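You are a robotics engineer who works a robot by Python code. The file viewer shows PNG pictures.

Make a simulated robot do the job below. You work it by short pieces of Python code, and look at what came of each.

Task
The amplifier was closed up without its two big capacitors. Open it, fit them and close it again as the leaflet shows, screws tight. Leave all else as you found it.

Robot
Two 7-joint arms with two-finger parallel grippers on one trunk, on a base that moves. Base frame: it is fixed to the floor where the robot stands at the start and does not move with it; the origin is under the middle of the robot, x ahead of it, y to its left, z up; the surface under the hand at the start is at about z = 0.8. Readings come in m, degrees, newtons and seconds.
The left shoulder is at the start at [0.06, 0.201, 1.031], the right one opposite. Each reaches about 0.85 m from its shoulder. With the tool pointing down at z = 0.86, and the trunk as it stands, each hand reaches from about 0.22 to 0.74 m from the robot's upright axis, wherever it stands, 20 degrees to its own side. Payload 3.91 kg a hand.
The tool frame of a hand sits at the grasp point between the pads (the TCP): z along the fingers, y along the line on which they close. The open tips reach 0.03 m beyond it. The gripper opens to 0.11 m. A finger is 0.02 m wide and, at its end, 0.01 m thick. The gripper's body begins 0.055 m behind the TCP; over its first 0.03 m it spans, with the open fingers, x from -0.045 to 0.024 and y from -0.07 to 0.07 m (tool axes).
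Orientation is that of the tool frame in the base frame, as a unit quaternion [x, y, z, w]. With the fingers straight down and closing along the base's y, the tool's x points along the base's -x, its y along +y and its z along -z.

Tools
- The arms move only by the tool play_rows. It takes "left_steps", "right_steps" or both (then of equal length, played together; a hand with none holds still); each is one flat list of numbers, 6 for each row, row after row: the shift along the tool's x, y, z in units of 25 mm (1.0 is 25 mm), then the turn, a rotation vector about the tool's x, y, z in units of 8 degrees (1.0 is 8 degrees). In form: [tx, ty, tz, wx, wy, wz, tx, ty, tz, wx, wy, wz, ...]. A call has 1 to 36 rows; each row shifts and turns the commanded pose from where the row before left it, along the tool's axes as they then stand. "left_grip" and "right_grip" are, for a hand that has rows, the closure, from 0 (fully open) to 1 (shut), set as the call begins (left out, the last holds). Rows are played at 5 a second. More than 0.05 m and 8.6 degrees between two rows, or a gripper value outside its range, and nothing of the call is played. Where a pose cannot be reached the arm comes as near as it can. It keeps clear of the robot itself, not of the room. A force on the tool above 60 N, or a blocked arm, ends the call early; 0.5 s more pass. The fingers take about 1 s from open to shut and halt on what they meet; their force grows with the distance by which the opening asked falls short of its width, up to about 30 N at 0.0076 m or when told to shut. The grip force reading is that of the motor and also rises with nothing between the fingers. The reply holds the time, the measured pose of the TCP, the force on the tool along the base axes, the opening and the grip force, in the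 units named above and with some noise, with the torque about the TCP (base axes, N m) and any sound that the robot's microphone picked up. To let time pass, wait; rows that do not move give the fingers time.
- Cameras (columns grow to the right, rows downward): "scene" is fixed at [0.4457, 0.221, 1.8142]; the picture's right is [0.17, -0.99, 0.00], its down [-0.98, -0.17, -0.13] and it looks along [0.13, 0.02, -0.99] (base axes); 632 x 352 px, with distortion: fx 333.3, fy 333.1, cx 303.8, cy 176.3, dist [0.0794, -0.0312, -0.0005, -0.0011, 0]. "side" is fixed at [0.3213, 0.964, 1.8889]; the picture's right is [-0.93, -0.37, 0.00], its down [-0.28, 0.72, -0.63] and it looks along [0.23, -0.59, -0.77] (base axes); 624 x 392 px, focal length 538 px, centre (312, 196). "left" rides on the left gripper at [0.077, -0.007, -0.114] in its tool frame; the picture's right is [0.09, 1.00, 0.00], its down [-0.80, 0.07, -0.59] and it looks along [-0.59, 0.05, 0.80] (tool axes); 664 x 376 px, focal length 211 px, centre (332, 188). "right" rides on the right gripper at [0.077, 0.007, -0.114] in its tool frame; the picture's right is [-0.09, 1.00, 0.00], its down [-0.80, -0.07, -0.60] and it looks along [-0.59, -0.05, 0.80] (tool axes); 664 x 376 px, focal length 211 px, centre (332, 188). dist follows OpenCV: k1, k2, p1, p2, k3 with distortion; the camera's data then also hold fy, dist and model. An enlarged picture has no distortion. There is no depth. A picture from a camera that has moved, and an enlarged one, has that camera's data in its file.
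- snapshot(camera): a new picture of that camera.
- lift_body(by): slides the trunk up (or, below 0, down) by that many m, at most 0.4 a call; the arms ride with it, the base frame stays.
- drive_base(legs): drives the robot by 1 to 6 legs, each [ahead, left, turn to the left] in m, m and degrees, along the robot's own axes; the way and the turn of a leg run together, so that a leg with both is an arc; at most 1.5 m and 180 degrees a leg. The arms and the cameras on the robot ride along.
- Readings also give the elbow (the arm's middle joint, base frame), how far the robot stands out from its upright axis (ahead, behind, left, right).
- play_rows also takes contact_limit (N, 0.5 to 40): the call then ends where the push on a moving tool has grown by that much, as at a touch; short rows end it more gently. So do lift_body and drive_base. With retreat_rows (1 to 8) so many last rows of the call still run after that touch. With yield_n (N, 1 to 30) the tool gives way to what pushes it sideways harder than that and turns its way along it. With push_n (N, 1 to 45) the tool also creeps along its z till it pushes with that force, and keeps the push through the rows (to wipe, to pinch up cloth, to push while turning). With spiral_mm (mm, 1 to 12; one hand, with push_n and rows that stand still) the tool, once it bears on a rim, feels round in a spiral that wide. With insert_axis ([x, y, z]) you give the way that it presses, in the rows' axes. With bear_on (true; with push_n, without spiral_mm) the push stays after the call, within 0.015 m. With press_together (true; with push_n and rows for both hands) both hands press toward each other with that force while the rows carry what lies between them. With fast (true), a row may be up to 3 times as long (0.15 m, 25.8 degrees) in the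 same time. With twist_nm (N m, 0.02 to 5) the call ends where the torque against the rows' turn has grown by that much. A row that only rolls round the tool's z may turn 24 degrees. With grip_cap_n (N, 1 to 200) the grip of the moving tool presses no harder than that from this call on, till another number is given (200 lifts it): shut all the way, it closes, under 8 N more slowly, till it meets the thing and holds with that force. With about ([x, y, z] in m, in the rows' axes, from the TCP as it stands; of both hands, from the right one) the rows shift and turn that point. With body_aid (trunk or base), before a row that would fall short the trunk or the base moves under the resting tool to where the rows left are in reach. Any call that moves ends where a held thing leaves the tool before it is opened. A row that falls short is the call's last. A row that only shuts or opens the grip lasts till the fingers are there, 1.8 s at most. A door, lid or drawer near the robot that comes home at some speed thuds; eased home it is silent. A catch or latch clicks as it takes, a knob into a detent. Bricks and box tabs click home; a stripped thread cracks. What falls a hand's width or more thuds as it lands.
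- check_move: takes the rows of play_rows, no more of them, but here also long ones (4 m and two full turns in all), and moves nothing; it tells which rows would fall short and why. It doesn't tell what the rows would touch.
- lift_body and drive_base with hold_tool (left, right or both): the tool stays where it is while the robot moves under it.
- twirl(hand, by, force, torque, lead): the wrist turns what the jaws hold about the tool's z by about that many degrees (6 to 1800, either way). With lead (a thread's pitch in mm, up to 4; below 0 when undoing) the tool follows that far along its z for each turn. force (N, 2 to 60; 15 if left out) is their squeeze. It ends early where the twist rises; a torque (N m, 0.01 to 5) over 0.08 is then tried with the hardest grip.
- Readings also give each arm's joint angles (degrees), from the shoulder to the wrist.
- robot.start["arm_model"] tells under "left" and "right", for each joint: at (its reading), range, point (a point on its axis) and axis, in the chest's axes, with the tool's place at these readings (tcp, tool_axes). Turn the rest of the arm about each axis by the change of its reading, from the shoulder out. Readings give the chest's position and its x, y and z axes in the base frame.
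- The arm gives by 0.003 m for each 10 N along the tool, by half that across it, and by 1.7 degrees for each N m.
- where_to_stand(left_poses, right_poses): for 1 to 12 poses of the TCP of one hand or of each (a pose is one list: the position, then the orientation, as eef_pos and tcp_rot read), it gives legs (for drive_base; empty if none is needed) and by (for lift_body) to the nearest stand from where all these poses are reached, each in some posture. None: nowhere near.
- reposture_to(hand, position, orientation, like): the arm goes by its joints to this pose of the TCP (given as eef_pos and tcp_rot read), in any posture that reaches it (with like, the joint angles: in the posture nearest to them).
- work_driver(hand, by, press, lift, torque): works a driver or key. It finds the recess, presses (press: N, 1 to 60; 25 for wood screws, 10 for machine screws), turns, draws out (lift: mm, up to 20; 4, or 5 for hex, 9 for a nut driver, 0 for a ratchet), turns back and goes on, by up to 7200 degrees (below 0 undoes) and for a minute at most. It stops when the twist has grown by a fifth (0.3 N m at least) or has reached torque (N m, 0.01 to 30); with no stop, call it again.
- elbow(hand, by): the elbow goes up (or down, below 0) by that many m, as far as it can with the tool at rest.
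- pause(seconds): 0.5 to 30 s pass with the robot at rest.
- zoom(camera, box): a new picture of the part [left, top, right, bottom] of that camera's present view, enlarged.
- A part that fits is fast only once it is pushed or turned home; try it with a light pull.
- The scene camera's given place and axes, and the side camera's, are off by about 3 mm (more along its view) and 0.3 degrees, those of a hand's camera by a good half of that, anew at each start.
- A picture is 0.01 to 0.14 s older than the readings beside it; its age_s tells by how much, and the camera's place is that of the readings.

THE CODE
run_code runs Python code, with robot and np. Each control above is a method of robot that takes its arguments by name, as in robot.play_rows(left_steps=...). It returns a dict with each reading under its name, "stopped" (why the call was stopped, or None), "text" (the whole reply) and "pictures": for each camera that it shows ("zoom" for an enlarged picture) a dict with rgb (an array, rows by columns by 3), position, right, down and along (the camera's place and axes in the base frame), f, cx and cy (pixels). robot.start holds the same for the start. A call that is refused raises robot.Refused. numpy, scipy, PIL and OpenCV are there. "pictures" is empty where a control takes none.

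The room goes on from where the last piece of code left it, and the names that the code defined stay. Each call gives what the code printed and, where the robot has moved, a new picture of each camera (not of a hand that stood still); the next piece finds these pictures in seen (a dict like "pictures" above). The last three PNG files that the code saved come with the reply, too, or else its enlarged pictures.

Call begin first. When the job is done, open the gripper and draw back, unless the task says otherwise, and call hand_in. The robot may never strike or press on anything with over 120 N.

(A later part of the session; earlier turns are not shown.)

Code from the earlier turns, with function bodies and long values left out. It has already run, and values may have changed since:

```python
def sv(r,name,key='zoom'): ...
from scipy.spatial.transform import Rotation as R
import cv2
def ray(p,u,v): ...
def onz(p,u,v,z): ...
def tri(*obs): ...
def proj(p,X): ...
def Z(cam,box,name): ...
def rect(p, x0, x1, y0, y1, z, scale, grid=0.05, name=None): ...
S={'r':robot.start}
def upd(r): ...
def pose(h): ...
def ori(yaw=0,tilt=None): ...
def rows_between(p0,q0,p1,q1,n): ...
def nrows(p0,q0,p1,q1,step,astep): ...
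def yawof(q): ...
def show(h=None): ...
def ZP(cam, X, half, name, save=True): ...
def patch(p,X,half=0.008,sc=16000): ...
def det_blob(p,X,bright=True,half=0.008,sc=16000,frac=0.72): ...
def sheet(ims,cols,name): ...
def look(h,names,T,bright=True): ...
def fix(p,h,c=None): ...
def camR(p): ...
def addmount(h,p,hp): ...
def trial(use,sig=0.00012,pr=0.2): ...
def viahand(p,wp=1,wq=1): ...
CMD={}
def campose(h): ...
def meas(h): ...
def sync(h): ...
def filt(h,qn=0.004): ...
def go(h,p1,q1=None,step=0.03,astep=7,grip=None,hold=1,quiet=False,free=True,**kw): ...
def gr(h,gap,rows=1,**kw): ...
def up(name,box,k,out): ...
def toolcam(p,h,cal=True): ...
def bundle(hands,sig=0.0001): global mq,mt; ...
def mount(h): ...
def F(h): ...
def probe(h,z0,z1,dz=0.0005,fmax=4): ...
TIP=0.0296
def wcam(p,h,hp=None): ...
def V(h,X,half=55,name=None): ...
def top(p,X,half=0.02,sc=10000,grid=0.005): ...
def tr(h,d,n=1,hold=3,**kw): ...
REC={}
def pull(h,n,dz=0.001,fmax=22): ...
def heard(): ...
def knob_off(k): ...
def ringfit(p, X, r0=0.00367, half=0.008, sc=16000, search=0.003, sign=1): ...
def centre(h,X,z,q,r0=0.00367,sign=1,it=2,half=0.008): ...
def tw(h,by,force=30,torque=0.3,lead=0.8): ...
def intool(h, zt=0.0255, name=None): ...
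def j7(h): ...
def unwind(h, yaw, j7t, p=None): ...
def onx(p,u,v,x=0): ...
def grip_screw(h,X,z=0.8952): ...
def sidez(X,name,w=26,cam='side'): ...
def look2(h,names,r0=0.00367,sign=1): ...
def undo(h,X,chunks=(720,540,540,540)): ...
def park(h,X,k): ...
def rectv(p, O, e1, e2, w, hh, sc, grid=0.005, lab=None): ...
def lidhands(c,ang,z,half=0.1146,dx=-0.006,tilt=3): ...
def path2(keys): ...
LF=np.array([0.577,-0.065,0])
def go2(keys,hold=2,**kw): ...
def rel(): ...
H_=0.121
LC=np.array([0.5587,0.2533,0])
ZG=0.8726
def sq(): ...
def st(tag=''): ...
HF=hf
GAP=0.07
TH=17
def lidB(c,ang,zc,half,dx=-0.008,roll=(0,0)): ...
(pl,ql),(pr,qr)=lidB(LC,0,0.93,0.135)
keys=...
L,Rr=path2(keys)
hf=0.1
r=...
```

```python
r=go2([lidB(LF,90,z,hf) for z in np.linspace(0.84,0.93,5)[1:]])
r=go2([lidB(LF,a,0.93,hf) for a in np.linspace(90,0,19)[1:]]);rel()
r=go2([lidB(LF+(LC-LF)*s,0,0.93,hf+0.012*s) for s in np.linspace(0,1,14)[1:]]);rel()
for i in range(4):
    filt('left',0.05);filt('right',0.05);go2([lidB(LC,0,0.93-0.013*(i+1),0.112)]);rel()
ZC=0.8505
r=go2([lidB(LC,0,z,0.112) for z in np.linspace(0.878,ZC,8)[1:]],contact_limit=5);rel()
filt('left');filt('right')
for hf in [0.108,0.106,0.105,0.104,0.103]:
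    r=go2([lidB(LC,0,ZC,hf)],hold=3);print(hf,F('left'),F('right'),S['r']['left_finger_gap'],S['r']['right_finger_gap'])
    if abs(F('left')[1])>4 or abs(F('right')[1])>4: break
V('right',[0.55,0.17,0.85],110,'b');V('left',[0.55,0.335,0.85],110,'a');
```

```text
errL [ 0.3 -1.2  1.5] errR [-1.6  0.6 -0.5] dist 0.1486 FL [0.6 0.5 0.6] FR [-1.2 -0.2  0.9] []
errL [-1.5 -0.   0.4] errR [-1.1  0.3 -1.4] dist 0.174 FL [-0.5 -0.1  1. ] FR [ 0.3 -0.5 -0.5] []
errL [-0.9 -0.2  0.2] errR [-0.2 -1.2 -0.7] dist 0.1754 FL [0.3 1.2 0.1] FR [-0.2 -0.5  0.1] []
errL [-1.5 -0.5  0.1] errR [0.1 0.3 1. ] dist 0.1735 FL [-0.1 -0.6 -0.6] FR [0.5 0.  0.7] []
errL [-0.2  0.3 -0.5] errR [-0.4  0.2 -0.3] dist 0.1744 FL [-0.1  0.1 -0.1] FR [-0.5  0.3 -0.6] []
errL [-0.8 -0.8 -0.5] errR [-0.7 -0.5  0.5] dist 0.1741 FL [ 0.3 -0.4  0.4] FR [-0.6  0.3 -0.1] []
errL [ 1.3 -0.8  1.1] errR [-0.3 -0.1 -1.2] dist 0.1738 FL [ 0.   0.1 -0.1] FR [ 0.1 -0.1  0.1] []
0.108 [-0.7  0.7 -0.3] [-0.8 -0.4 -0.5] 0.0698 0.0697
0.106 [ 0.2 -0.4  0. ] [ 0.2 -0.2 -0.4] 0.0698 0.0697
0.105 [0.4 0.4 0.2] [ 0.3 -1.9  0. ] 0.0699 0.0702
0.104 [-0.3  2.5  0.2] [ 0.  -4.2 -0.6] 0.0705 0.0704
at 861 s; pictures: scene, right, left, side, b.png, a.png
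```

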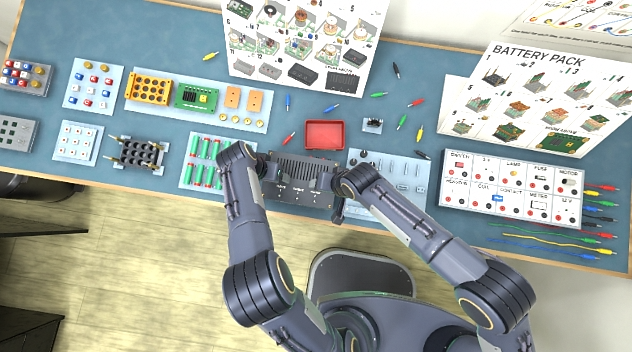

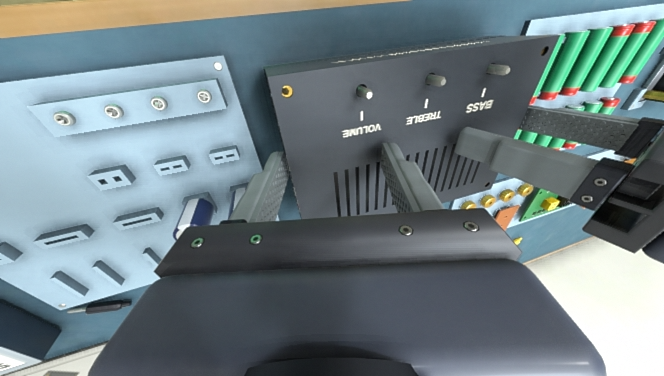

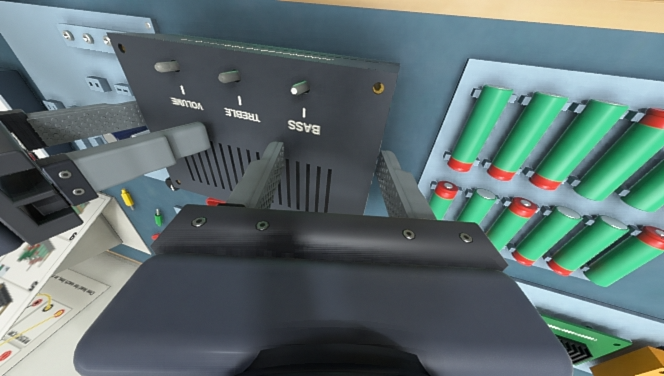

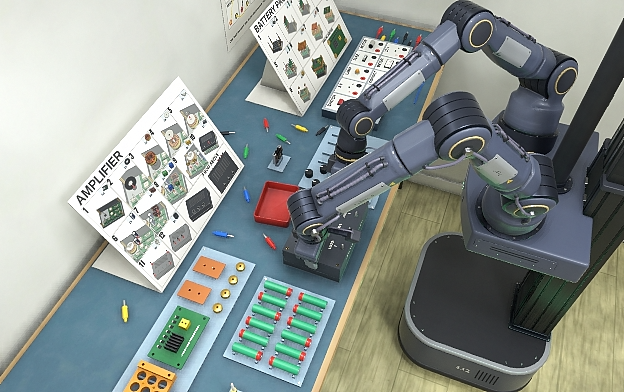

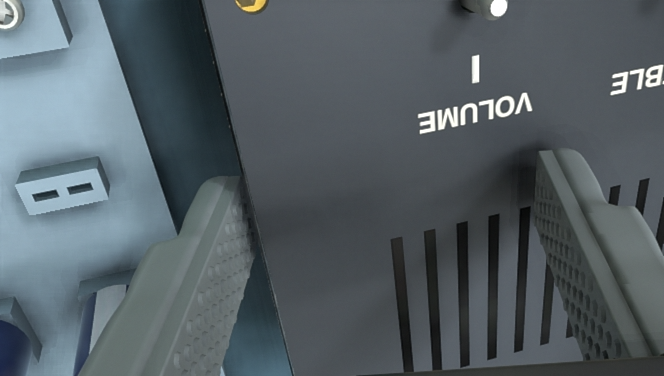

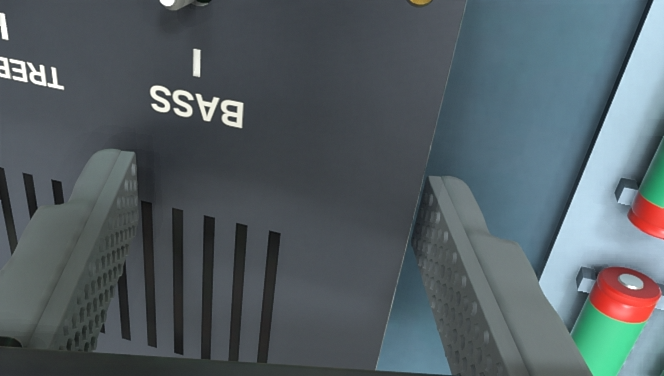

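```python
for hf in [0.102,0.100,0.0985,0.097]:
    go2([lidB(LC+[0,-0.0002,0],0,ZC,hf)],hold=3);st(hf)
    if sq()>14: break
HF=hf;LC=LC+[0,-0.0002,0]
REC['lid0_R']=V('right',[0.505,0.18,0.865],75);REC['lid0_L']=V('left',[0.505,0.326,0.865],75)
for dz in [0.001,0.002,0.003,0.004,0.006,0.008]:
    go2([lidB(LC,0,ZC+dz,HF)],hold=3);st(dz)
    if (F('left')+F('right'))[2]<-14: break
Z('side',[272,190,382,288],'a');V('right',[0.505,0.18,0.865],75,'b');V('left',[0.505,0.326,0.865],75,'c');
```

```text
0.102 squeeze 6.4 sum [-0.4 -0.9 -1.2] TL [0.25, 0.0, 0.0] TR [-0.28, -0.02, 0.01] [0.5511 0.3336 0.8883] [0.5502 0.1752 0.8898] []
0.1 squeeze 10.8 sum [-0.1 -0.9  0.4] TL [0.39, -0.05, -0.02] TR [-0.46, 0.0, 0.03] [0.5507 0.3307 0.8902] [0.5499 0.1759 0.8881] []
0.0985 squeeze 13.6 sum [-0.6 -0.5  1.7] TL [0.49, 0.0, 0.02] TR [-0.6, 0.05, -0.03] [0.5507 0.3302 0.8903] [0.5502 0.1762 0.888 ] []
0.097 squeeze 15.0 sum [-1.4 -0.6 -0.7] TL [0.53, 0.0, 0.03] TR [-0.64, 0.07, 0.07] [0.5505 0.3325 0.8891] [0.55   0.1761 0.8889] []
0.001 squeeze 15.1 sum [ 0.7 -0.4 -1.7] TL [0.52, -0.02, -0.01] TR [-0.54, 0.02, 0.03] [0.5511 0.3319 0.8903] [0.5499 0.1761 0.8889] []
0.002 squeeze 14.6 sum [ 0.1 -0.5 -1.1] TL [0.51, -0.02, -0.01] TR [-0.56, 0.05, 0.04] [0.5511 0.3319 0.8903] [0.5499 0.1761 0.8889] []
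0.003 squeeze 15.2 sum [ 1.  -2.3 -3. ] TL [0.5, 0.0, 0.03] TR [-0.55, 0.01, 0.06] [0.5501 0.3304 0.8929] [0.5513 0.1749 0.8905] []
0.004 squeeze 14.6 sum [-0.3 -0.3 -3.1] TL [0.49, -0.02, 0.0] TR [-0.51, 0.05, 0.04] [0.5502 0.3318 0.8926] [0.5508 0.1754 0.891 ] []
0.006 squeeze 13.5 sum [ 0.3  1.  -2.6] TL [0.5, -0.03, 0.04] TR [-0.51, 0.03, 0.06] [0.5507 0.3313 0.8958] [0.5519 0.1739 0.8935] []
0.008 squeeze 14.8 sum [ 0.5 -0.4 -2.7] TL [0.57, 0.0, 0.06] TR [-0.53, 0.01, 0.07] [0.5501 0.3313 0.8974] [0.5512 0.1753 0.8949] []
at 870 s; pictures: scene, right, left, side, a.png, b.png, c.png
```

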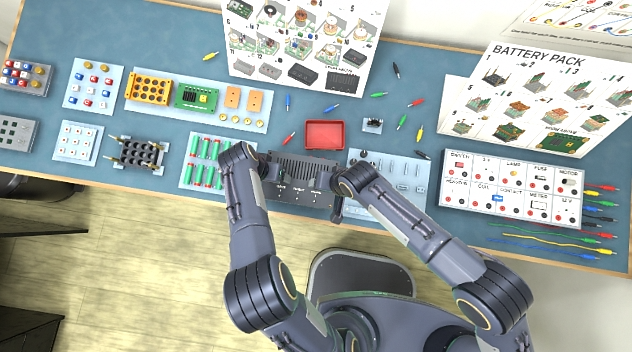

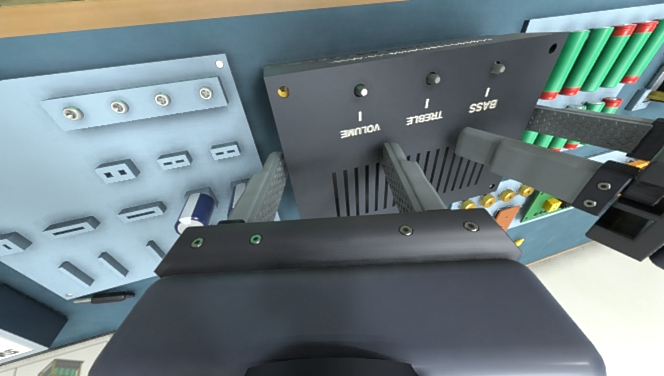

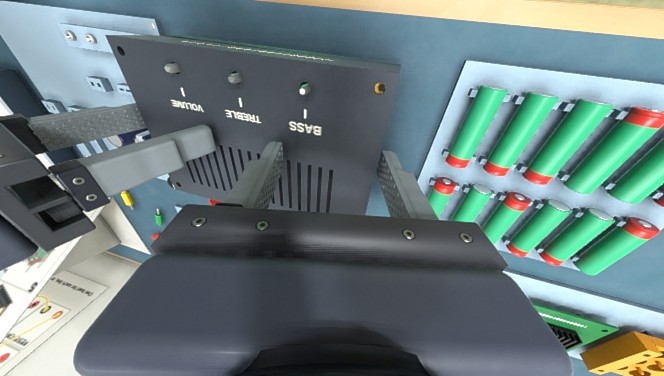

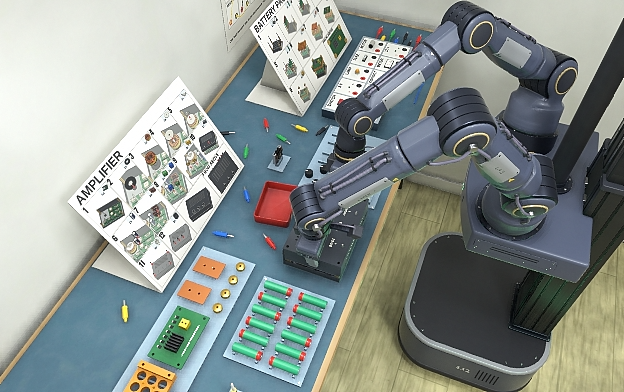

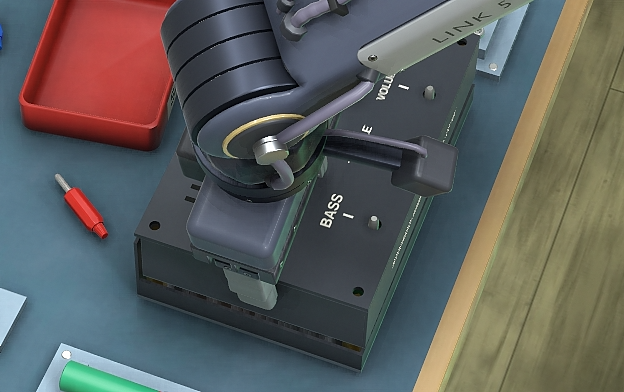

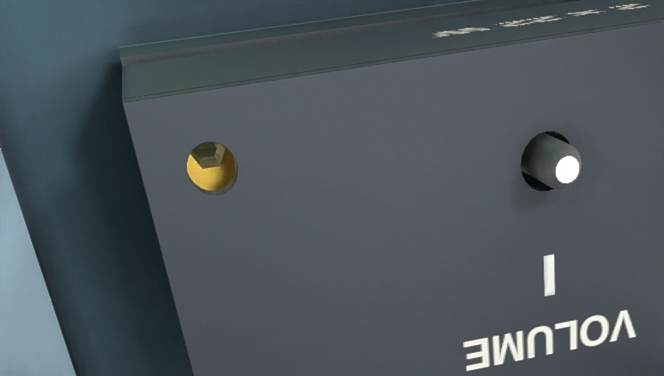

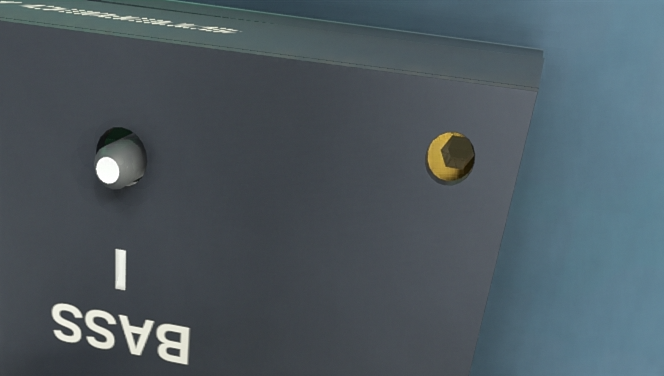

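```python
def lidcheck():
    out=[]
    for h,box in (('right',[255,55,405,140]),('left',[265,55,415,140])):
        out.append(robot.zoom(camera=h,box=box)['pictures']['zoom'])
    return out
def shiftpx(a,b):
    res=[]
    for k,(p,q) in enumerate(zip(a,b)):
        A=p['rgb'].mean(2).astype(np.float32);B=q['rgb'].mean(2).astype(np.float32)
        x0,x1=(370,570) if k==0 else (70,230)
        tpl=A[285:365,x0:x1];m=cv2.matchTemplate(B,tpl,cv2.TM_CCOEFF_NORMED);_,mx,_,loc=cv2.minMaxLoc(m);res.append((loc[0]-x0,loc[1]-285,round(mx,2)))
    return res
c0=lidcheck();upd(robot.pause(seconds=6));c1=lidcheck();print(shiftpx(c0,c1));st()
for z0,z1 in [(0.008,0.02),(0.02,0.045),(0.045,0.08)]:
    r=go2([lidB(LC,0,ZC+dz,HF) for dz in np.linspace(z0,z1,8)[1:]],hold=2);st(z1);print(shiftpx(c0,lidcheck()))
    if abs((F('left')+F('right'))[2]+2.8)>3: break
sheet([c0[0]['rgb'],c0[1]['rgb']]+[c['rgb'] for c in lidcheck()],2,'a');Z('side',[262,160,392,288],'b');
```

```text
[(0, 0, 1.0), (0, 0, 1.0)]
 squeeze 14.3 sum [ 1.   0.  -2.9] TL [0.53, -0.03, 0.06] TR [-0.54, 0.0, 0.06] [0.5501 0.3313 0.8974] [0.5512 0.1753 0.8949] []
0.02 squeeze 14.9 sum [ 0.6 -1.2 -4. ] TL [0.48, -0.02, 0.02] TR [-0.5, 0.07, 0.06] [0.5497 0.3316 0.9081] [0.5522 0.1757 0.9068] []
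[(-1, 0, 0.98), (-1, 1, 1.0)]
0.045 squeeze 14.6 sum [ 0.3 -0.5 -3.9] TL [0.53, -0.01, 0.05] TR [-0.52, 0.03, 0.03] [0.5508 0.3328 0.9341] [0.5504 0.1768 0.9317] []
[(0, 1, 0.99), (0, 1, 1.0)]
0.08 squeeze 15.0 sum [-1.2  0.4 -2.6] TL [0.54, -0.02, 0.01] TR [-0.55, -0.01, 0.1] [0.5502 0.3307 0.9689] [0.5511 0.1746 0.9651] []
[(0, 2, 0.99), (0, 1, 0.99)]
at 882 s; pictures: scene, right, left, side, a.png, b.png
```

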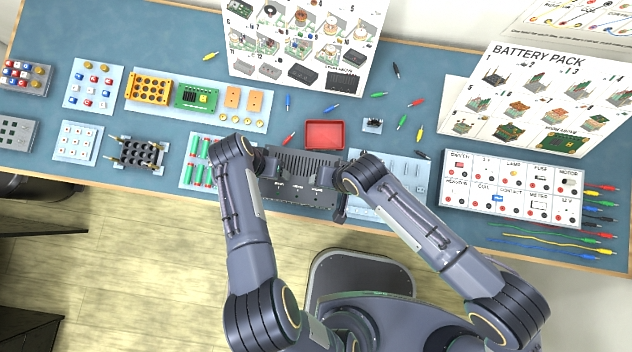

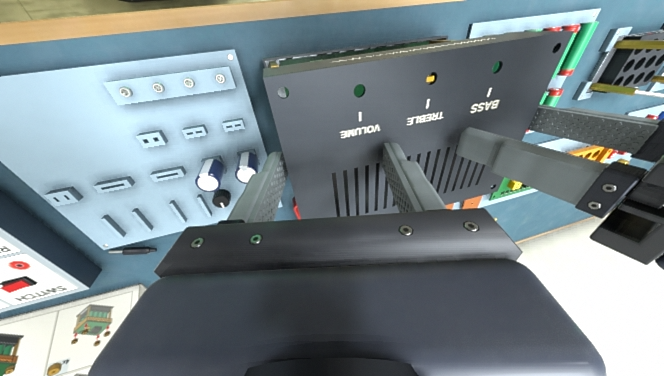

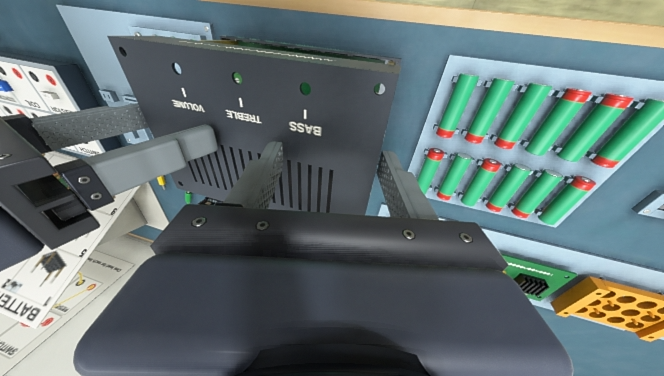

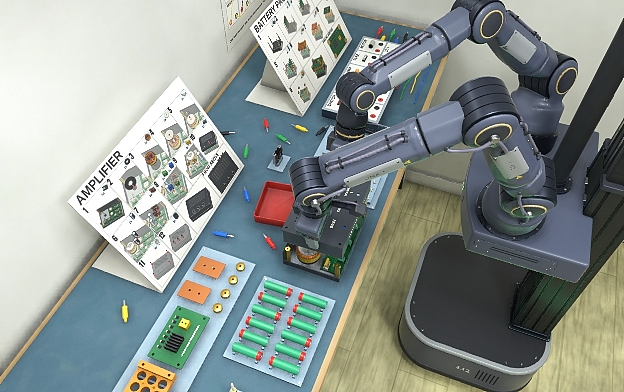

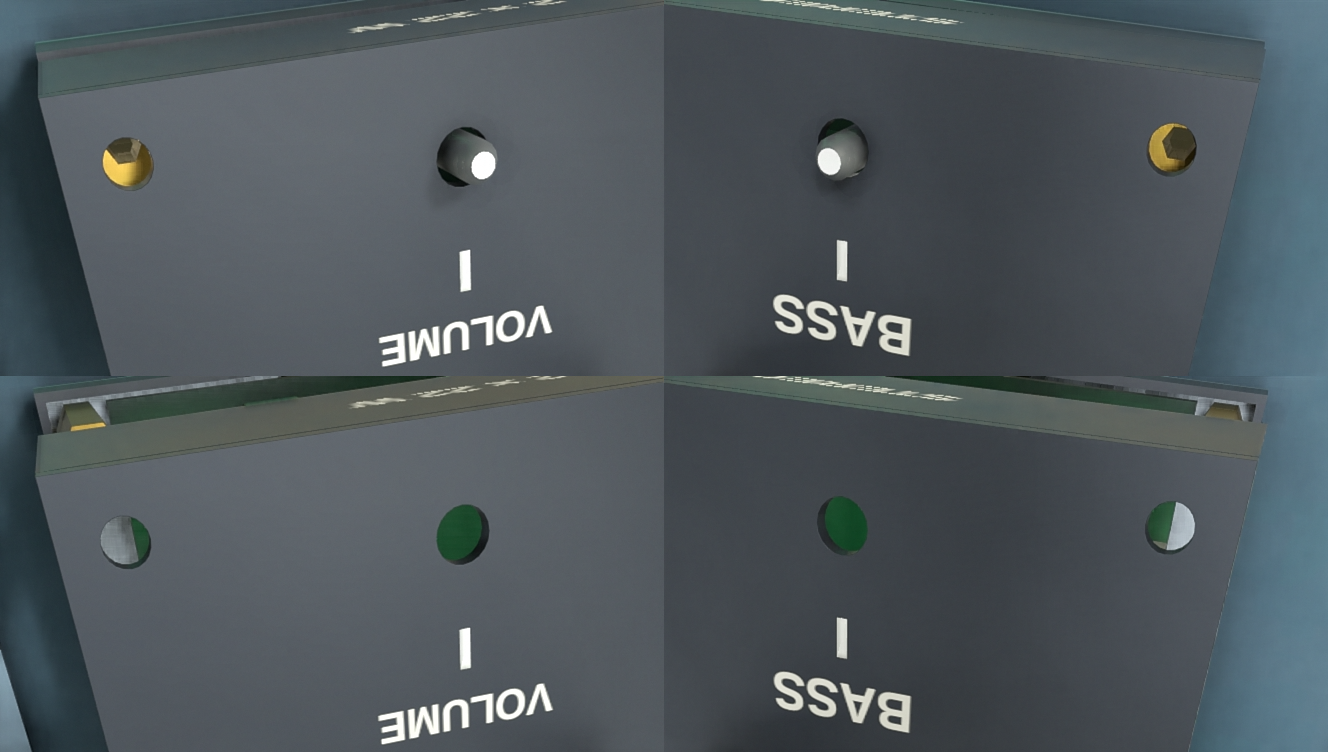

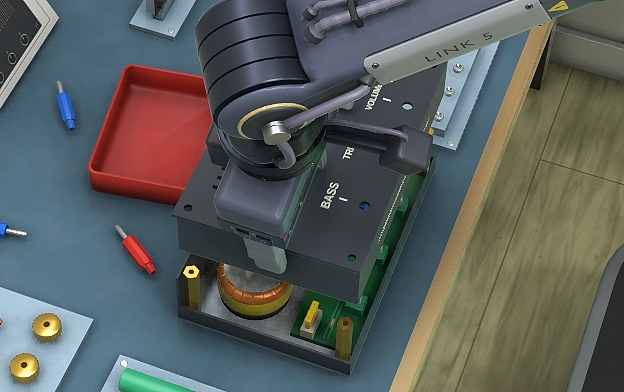

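```python
def ease(a,b,n):
    s=np.linspace(0,1,n+1)[1:];s=0.5-0.5*np.cos(np.pi*s);return a+(b-a)*s
def adj():
    global HF
    HF=float(np.clip(HF+0.7*(sq()-15)/2000,0.094,0.101))
ZH=ZC+0.08
ok=True
for s0,s1 in [(0,0.33),(0.33,0.66),(0.66,1)]:
    r=go2([lidB(LC+(LF-LC)*s,0,ZH,HF) for s in ease(s0,s1,14)]);st(s1);print(shiftpx(c0,lidcheck()));adj()
    if r['stopped'] or sq()<9: ok=False;break
if ok:
  for a0 in (0,22.5,45,67.5):
    r=go2([lidB(LF,a,ZH,HF) for a in ease(a0,a0+22.5,12)]);st(a0+22.5);print(shiftpx(c0,lidcheck()),HF);adj()
    if r['stopped'] or sq()<9: break
Z('side',[290,70,440,215],'a');Z('scene',[340,110,500,250],'b');
```

```text
0.33 squeeze 14.9 sum [-0.7  0.2 -3.1] TL [0.54, 0.0, 0.02] TR [-0.55, -0.02, 0.09] [0.5573 0.2275 0.9691] [0.5566 0.0718 0.9672] []
[(0, 2, 0.99), (0, 1, 1.0)]
0.66 squeeze 16.6 sum [-0.6  0.4 -3.4] TL [0.58, 0.01, -0.02] TR [-0.57, 0.03, 0.04] [0.5633 0.1204 0.9685] [ 0.5627 -0.0344  0.9674] []
[(0, 2, 0.98), (1, 1, 0.98)]
1 squeeze 14.4 sum [ 1.1  0.9 -4. ] TL [0.55, -0.01, -0.04] TR [-0.53, -0.03, -0.03] [0.5724 0.0137 0.9687] [ 0.5691 -0.1432  0.9676] []
[(1, 3, 0.97), (1, -1, 0.98)]
22.5 squeeze 15.5 sum [ 0.  -1.5 -2.2] TL [0.53, 0.2, 0.01] TR [-0.55, -0.19, 0.07] [0.541  0.0031 0.9681] [ 0.6002 -0.1403  0.9683] []
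[(0, 3, 0.98), (0, 4, 0.99)] 0.09733250000000002
45.0 squeeze 14.4 sum [ 0.3  0.1 -2.7] TL [0.37, 0.35, 0.0] TR [-0.4, -0.35, 0.08] [ 0.5184 -0.0172  0.968 ] [ 0.6289 -0.1276  0.9689] []
[(1, 4, 0.93), (-1, 6, 0.98)] 0.09750278222972332
67.5 squeeze 15.8 sum [-0.7 -1.  -2.7] TL [0.23, 0.53, 0.05] TR [-0.18, -0.5, 0.06] [ 0.5024 -0.0429  0.9665] [ 0.6474 -0.1031  0.9683] []
[(0, 3, 0.86), (-2, 10, 0.98)] 0.09727677591005374
90.0 squeeze 16.0 sum [-0.5  0.2 -3.4] TL [-0.01, 0.53, 0.1] TR [-0.01, -0.57, 0.06] [ 0.4999 -0.0754  0.9679] [ 0.6559 -0.0732  0.9706] []
[(0, 5, 0.9), (-4, 11, 0.85)] 0.0975431136140946
at 904 s; pictures: scene, right, left, side, a.png, b.png
```

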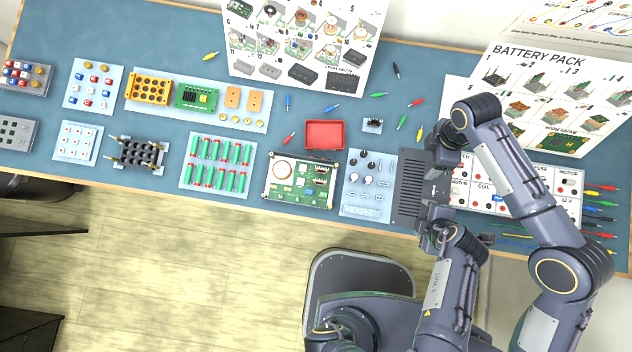

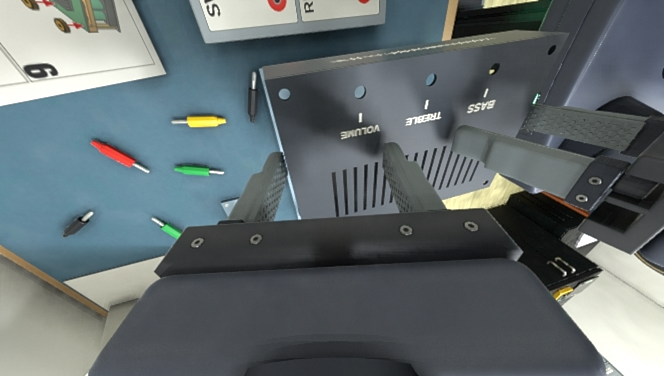

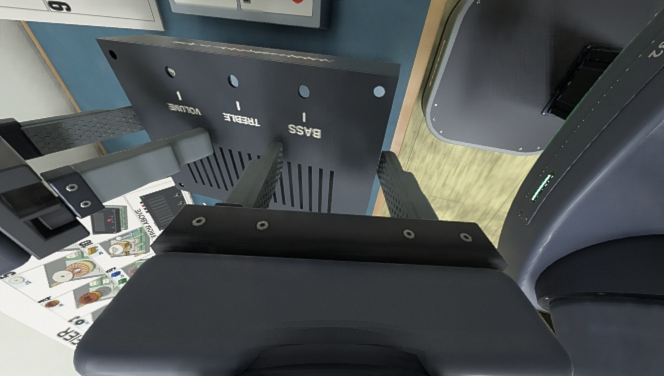

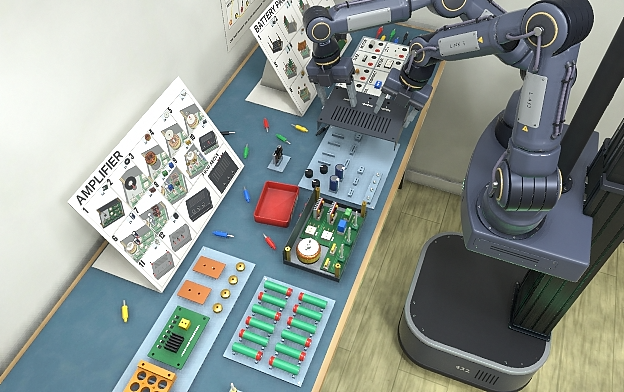

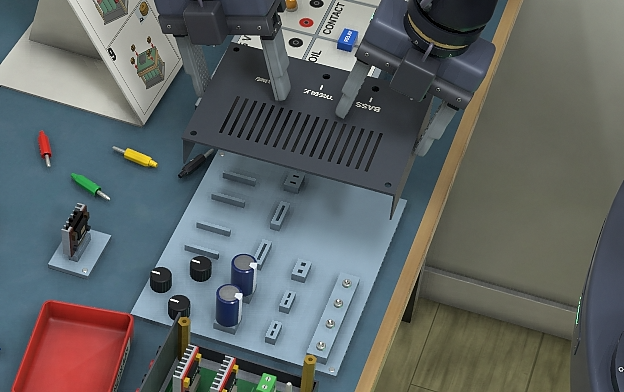

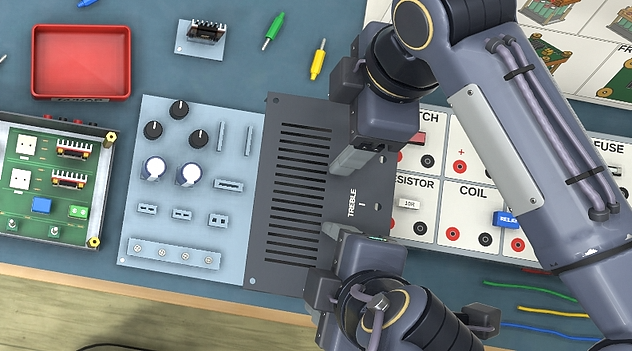

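```python
r=go2([lidB(LF,90,z,HF) for z in ease(ZH,0.847,20)],contact_limit=5);st();adj();print(shiftpx(c0,lidcheck()))
Z('side',[290,100,420,200],'a');V('right',[0.683,-0.11,0.815],80,'b');V('left',[0.472,-0.11,0.815],110,'c');
```

```text
squeeze 14.4 sum [ 1.1  1.1 -3.7] TL [-0.02, 0.54, 0.04] TR [0.02, -0.52, 0.1] [ 0.4994 -0.0746  0.8835] [ 0.6554 -0.0738  0.8865] []
[(0, 5, 0.89), (-4, 11, 0.93)]
at 909 s; pictures: scene, right, left, side, a.png, b.png, c.png
```

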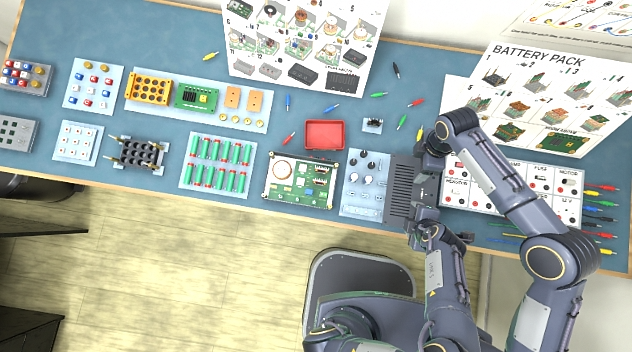

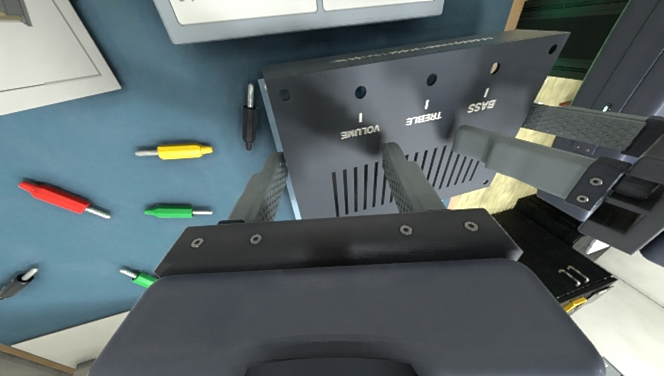

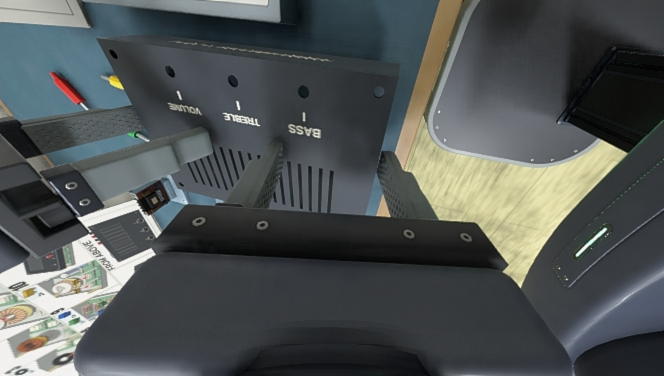

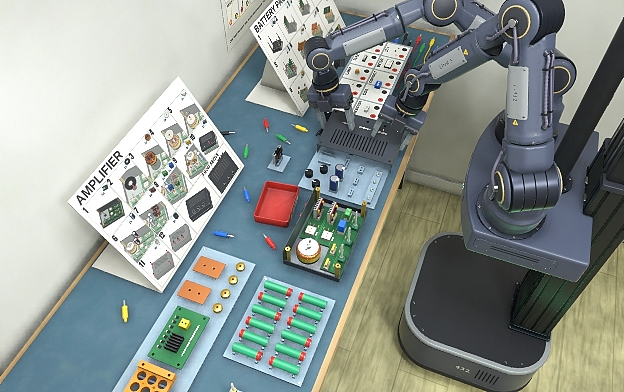

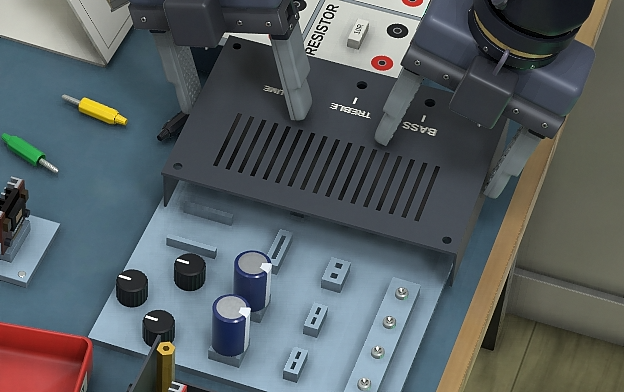

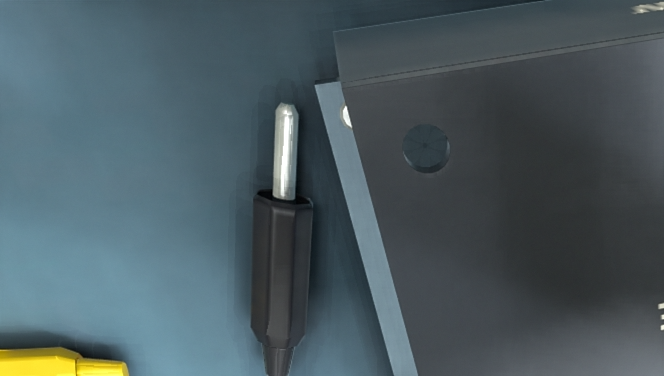

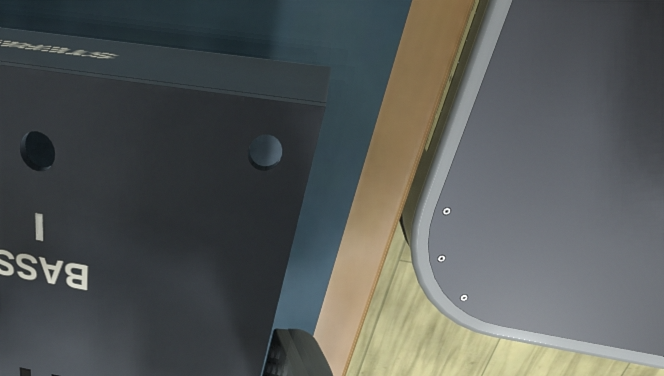

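```python
zl=zr=0.839
r=go2([lidB(LF,90,z,HF) for z in ease(0.847,zl,6)],contact_limit=4,hold=3);print(F('left'),F('right'))
for i in range(14):
    dl=F('left')[2]<1.0;dr=F('right')[2]<1.0
    if not(dl or dr): break
    zl-=0.001*dl;zr-=0.001*dr
    go2([lidB(LF,90,0,HF,roll=(zl,zr))],hold=3);print(round(zl,4),round(zr,4),F('left'),F('right'),heard())
print(shiftpx(c0,lidcheck()));Z('side',[290,100,420,200],'a');
```

```text
[-15.4   0.8  -2.3] [15.9 -1.  -0.6]
0.838 0.838 [-15.3   1.1  -2.7] [15.5 -0.1 -1.3] []
0.837 0.837 [-14.6  -0.3  -1. ] [14.7 -0.9 -1.2] []
0.836 0.836 [-15.    0.1  -1.9] [14.7 -0.1 -0.9] []
0.835 0.835 [-14.1  -0.5  -1.2] [13.7 -0.6 -0.1] []
0.834 0.834 [-13.9  -0.3  -1.3] [14.9  0.  -0.3] []
0.833 0.833 [-15.1   0.8  -1.3] [15.  -1.2 -0.7] []
0.832 0.832 [-15.4   0.5  -2. ] [15.6  0.  -0.3] []
0.831 0.831 [-14.6   0.2  -1.6] [13.3 -0.5  1.6] []
0.83 0.831 [-15.1   1.5  -1.1] [13.8  0.3  1.3] []
0.829 0.831 [-12.7  -0.5  -1.7] [13.3 -0.7  1.2] []
0.828 0.831 [-12.9   0.1  -2.1] [13.6 -0.8  1.3] []
0.827 0.831 [-12.4   0.8  -0.3] [13.7 -0.3  1.6] []
0.826 0.831 [-14.7   0.3   2.6] [14.2 -1.6  1. ] []
[(-2, -6, 0.81), (-1, 6, 0.93)]
at 922 s; pictures: scene, right, left, side, a.png
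```

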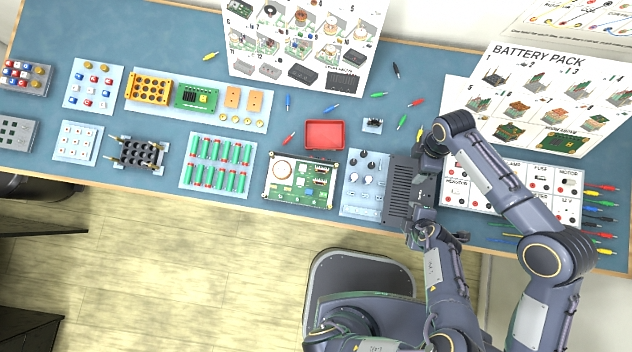

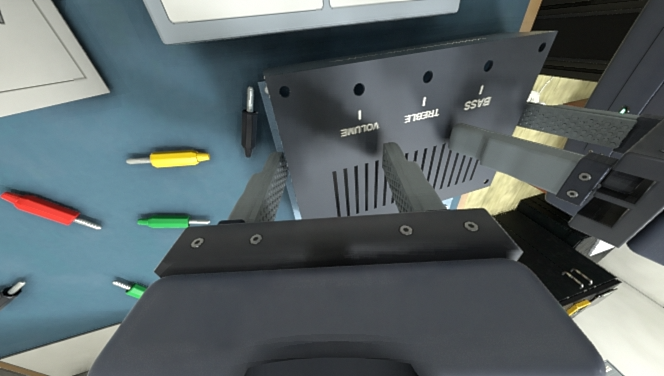

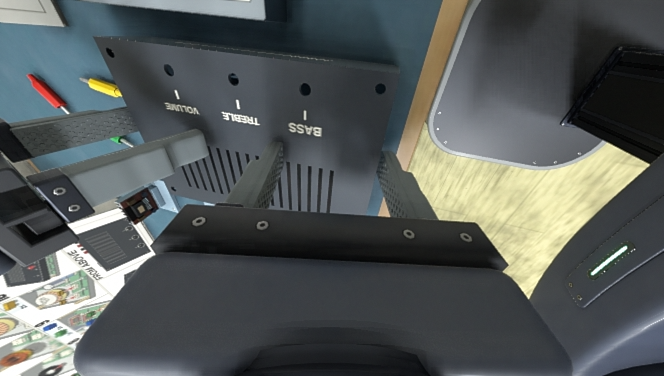

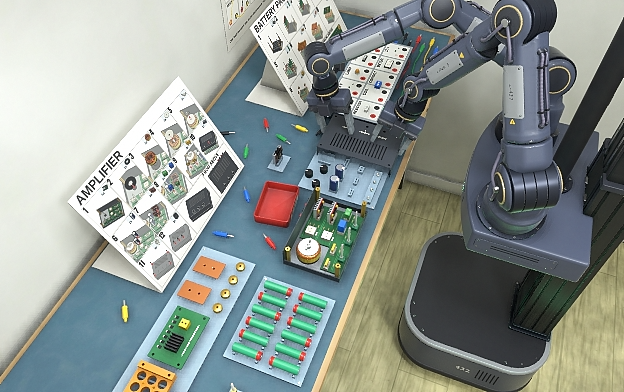

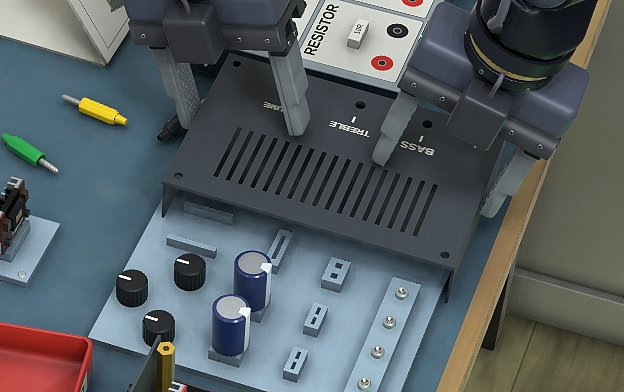

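```python
REC['lid_put']=(zl,zr,HF)
go2([lidB(LF,90,0,h_,roll=(zl+0.0007,zr+0.0005)) for h_ in np.linspace(HF,0.112,9)[1:]],hold=2);st()
REC['lid_rel']=(CMD['left'],CMD['right']);REC['lid_rel_img']=lidcheck()
go2([lidB(LF,90,z,0.112) for z in np.linspace(0.835,0.93,6)]);
go2([lidB(LF,a,0.93,0.112) for a in np.linspace(90,0,16)[1:]]);rel()
go('right',[0.52,-0.33,1.0],ori(0));go('left',[0.56,0.1,0.97],ori(0),quiet=True);go('left',[0.61,0.25,0.95],ori(0),grip=0,hold=2)
p=V('left',[0.56,0.253,0.82],170,'a');rect(p,0.48,0.64,0.14,0.365,0.825,4500,grid=0.01,name='b');Z('scene',[250,142,356,214],'c');
```

```text
squeeze -1.1 sum [-0.8 -0.1  0.4] TL [0.0, 0.03, 0.0] TR [-0.01, 0.02, -0.01] [ 0.4928 -0.0732  0.8661] [ 0.6642 -0.0717  0.8693] []
errL [ 2.8 -1.   1.3] errR [-2.3  1.9 -0.8] dist 0.1716 FL [-0.1  0.1  0.7] FR [-0.6  0.4  0. ] []
OFF by 0.0051
right [ 0.5162 -0.3271  0.9981] ypr [-0.2  0.2 -0.1] F [0.1, -0.7, 0.1] T [-0.02, 0.04, 0.01] gap 0.0695 gf 0.0 | t 932.5 
left [0.6102 0.2493 0.9505] ypr [ 0.1 -0.   0.1] F [-0.1, 0.1, 0.3] T [-0.02, -0.01, -0.01] gap 0.1099 gf 0.0 | t 935.7
at 936 s; pictures: scene, right, left, side, a.png, b.png, c.png
```

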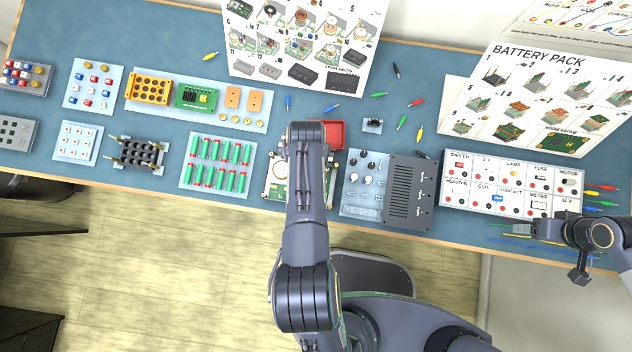

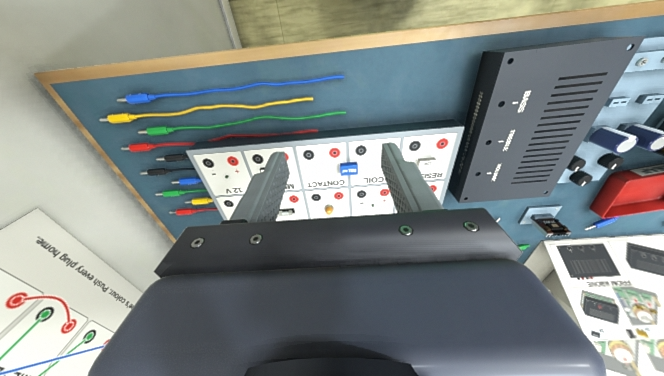

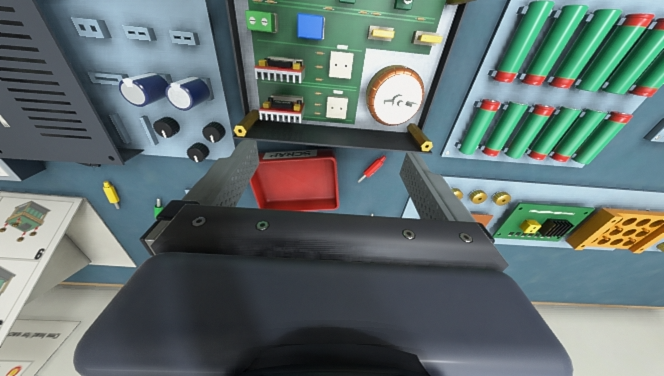

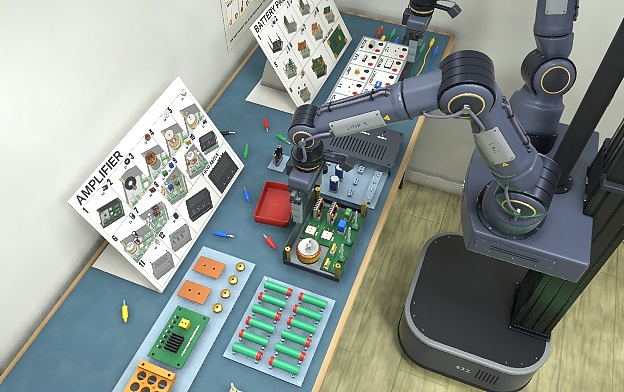

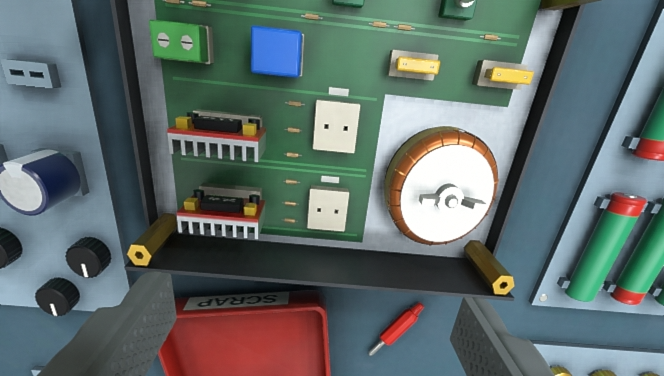

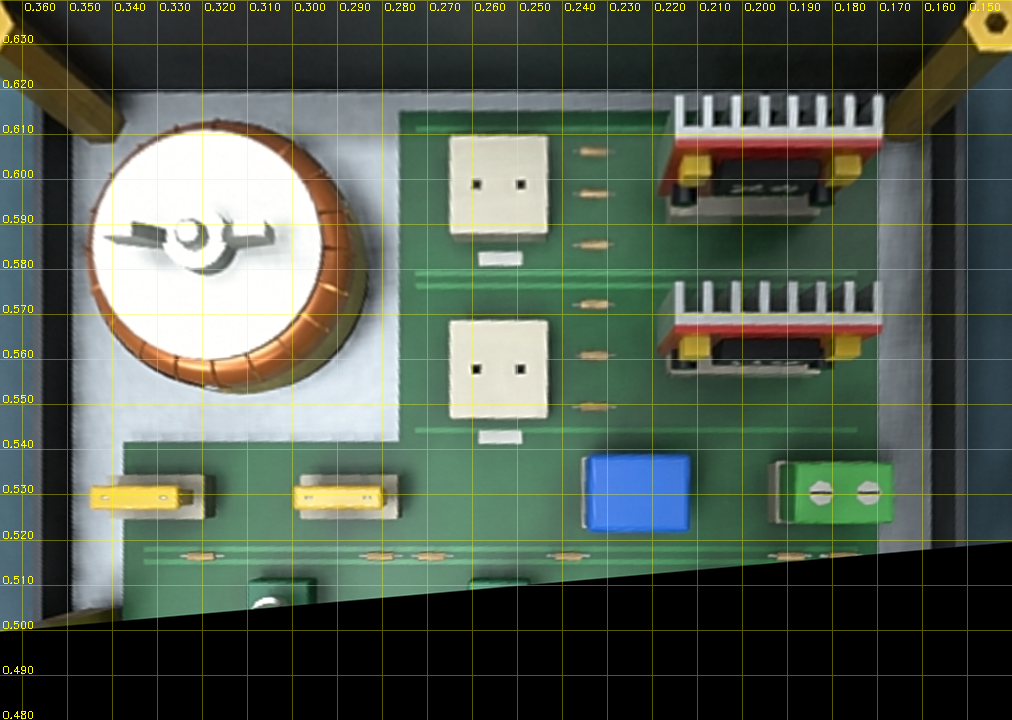

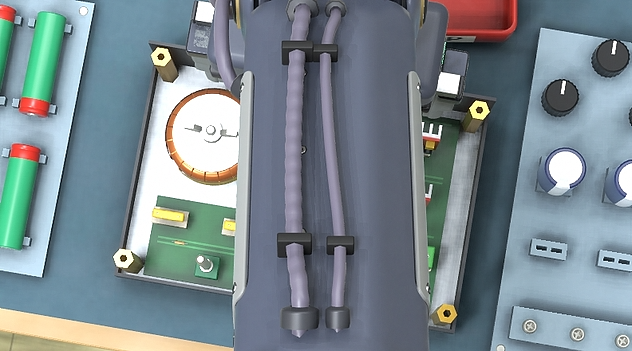

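```python
SK={'far':np.array([0.599,0.254,0.825]),'near':np.array([0.558,0.254,0.825])}
ims=[];SV={}
for j,pos in enumerate([[0.63,0.254,0.93],[0.55,0.254,0.93]]):
    go('left',pos,ori(0),hold=2,quiet=True);filt('left')
    for k in SK: SV[j,k]=V('left',SK[k]);ims.append(top(SV[j,k],SK[k],0.02,10000))
sheet(ims,2,'a')
CP={'L':np.array([0.596,0.099,0.85]),'R':np.array([0.596,0.056,0.85])};ims=[]
for j,pos in enumerate([[0.56,0.078,0.93],[0.63,0.078,0.93]]):
    go('left',pos,ori(0),hold=2,quiet=True);filt('left')
    for k in CP: SV[j,k]=V('left',CP[k]);ims.append(top(SV[j,k],CP[k],0.02,10000))
    if j==0: V('left',[0.596,0.078,0.83],55,'c')
sheet(ims,2,'b')
```

```text
at 941 s; pictures: scene, left, side, a.png, c.png, b.png
```

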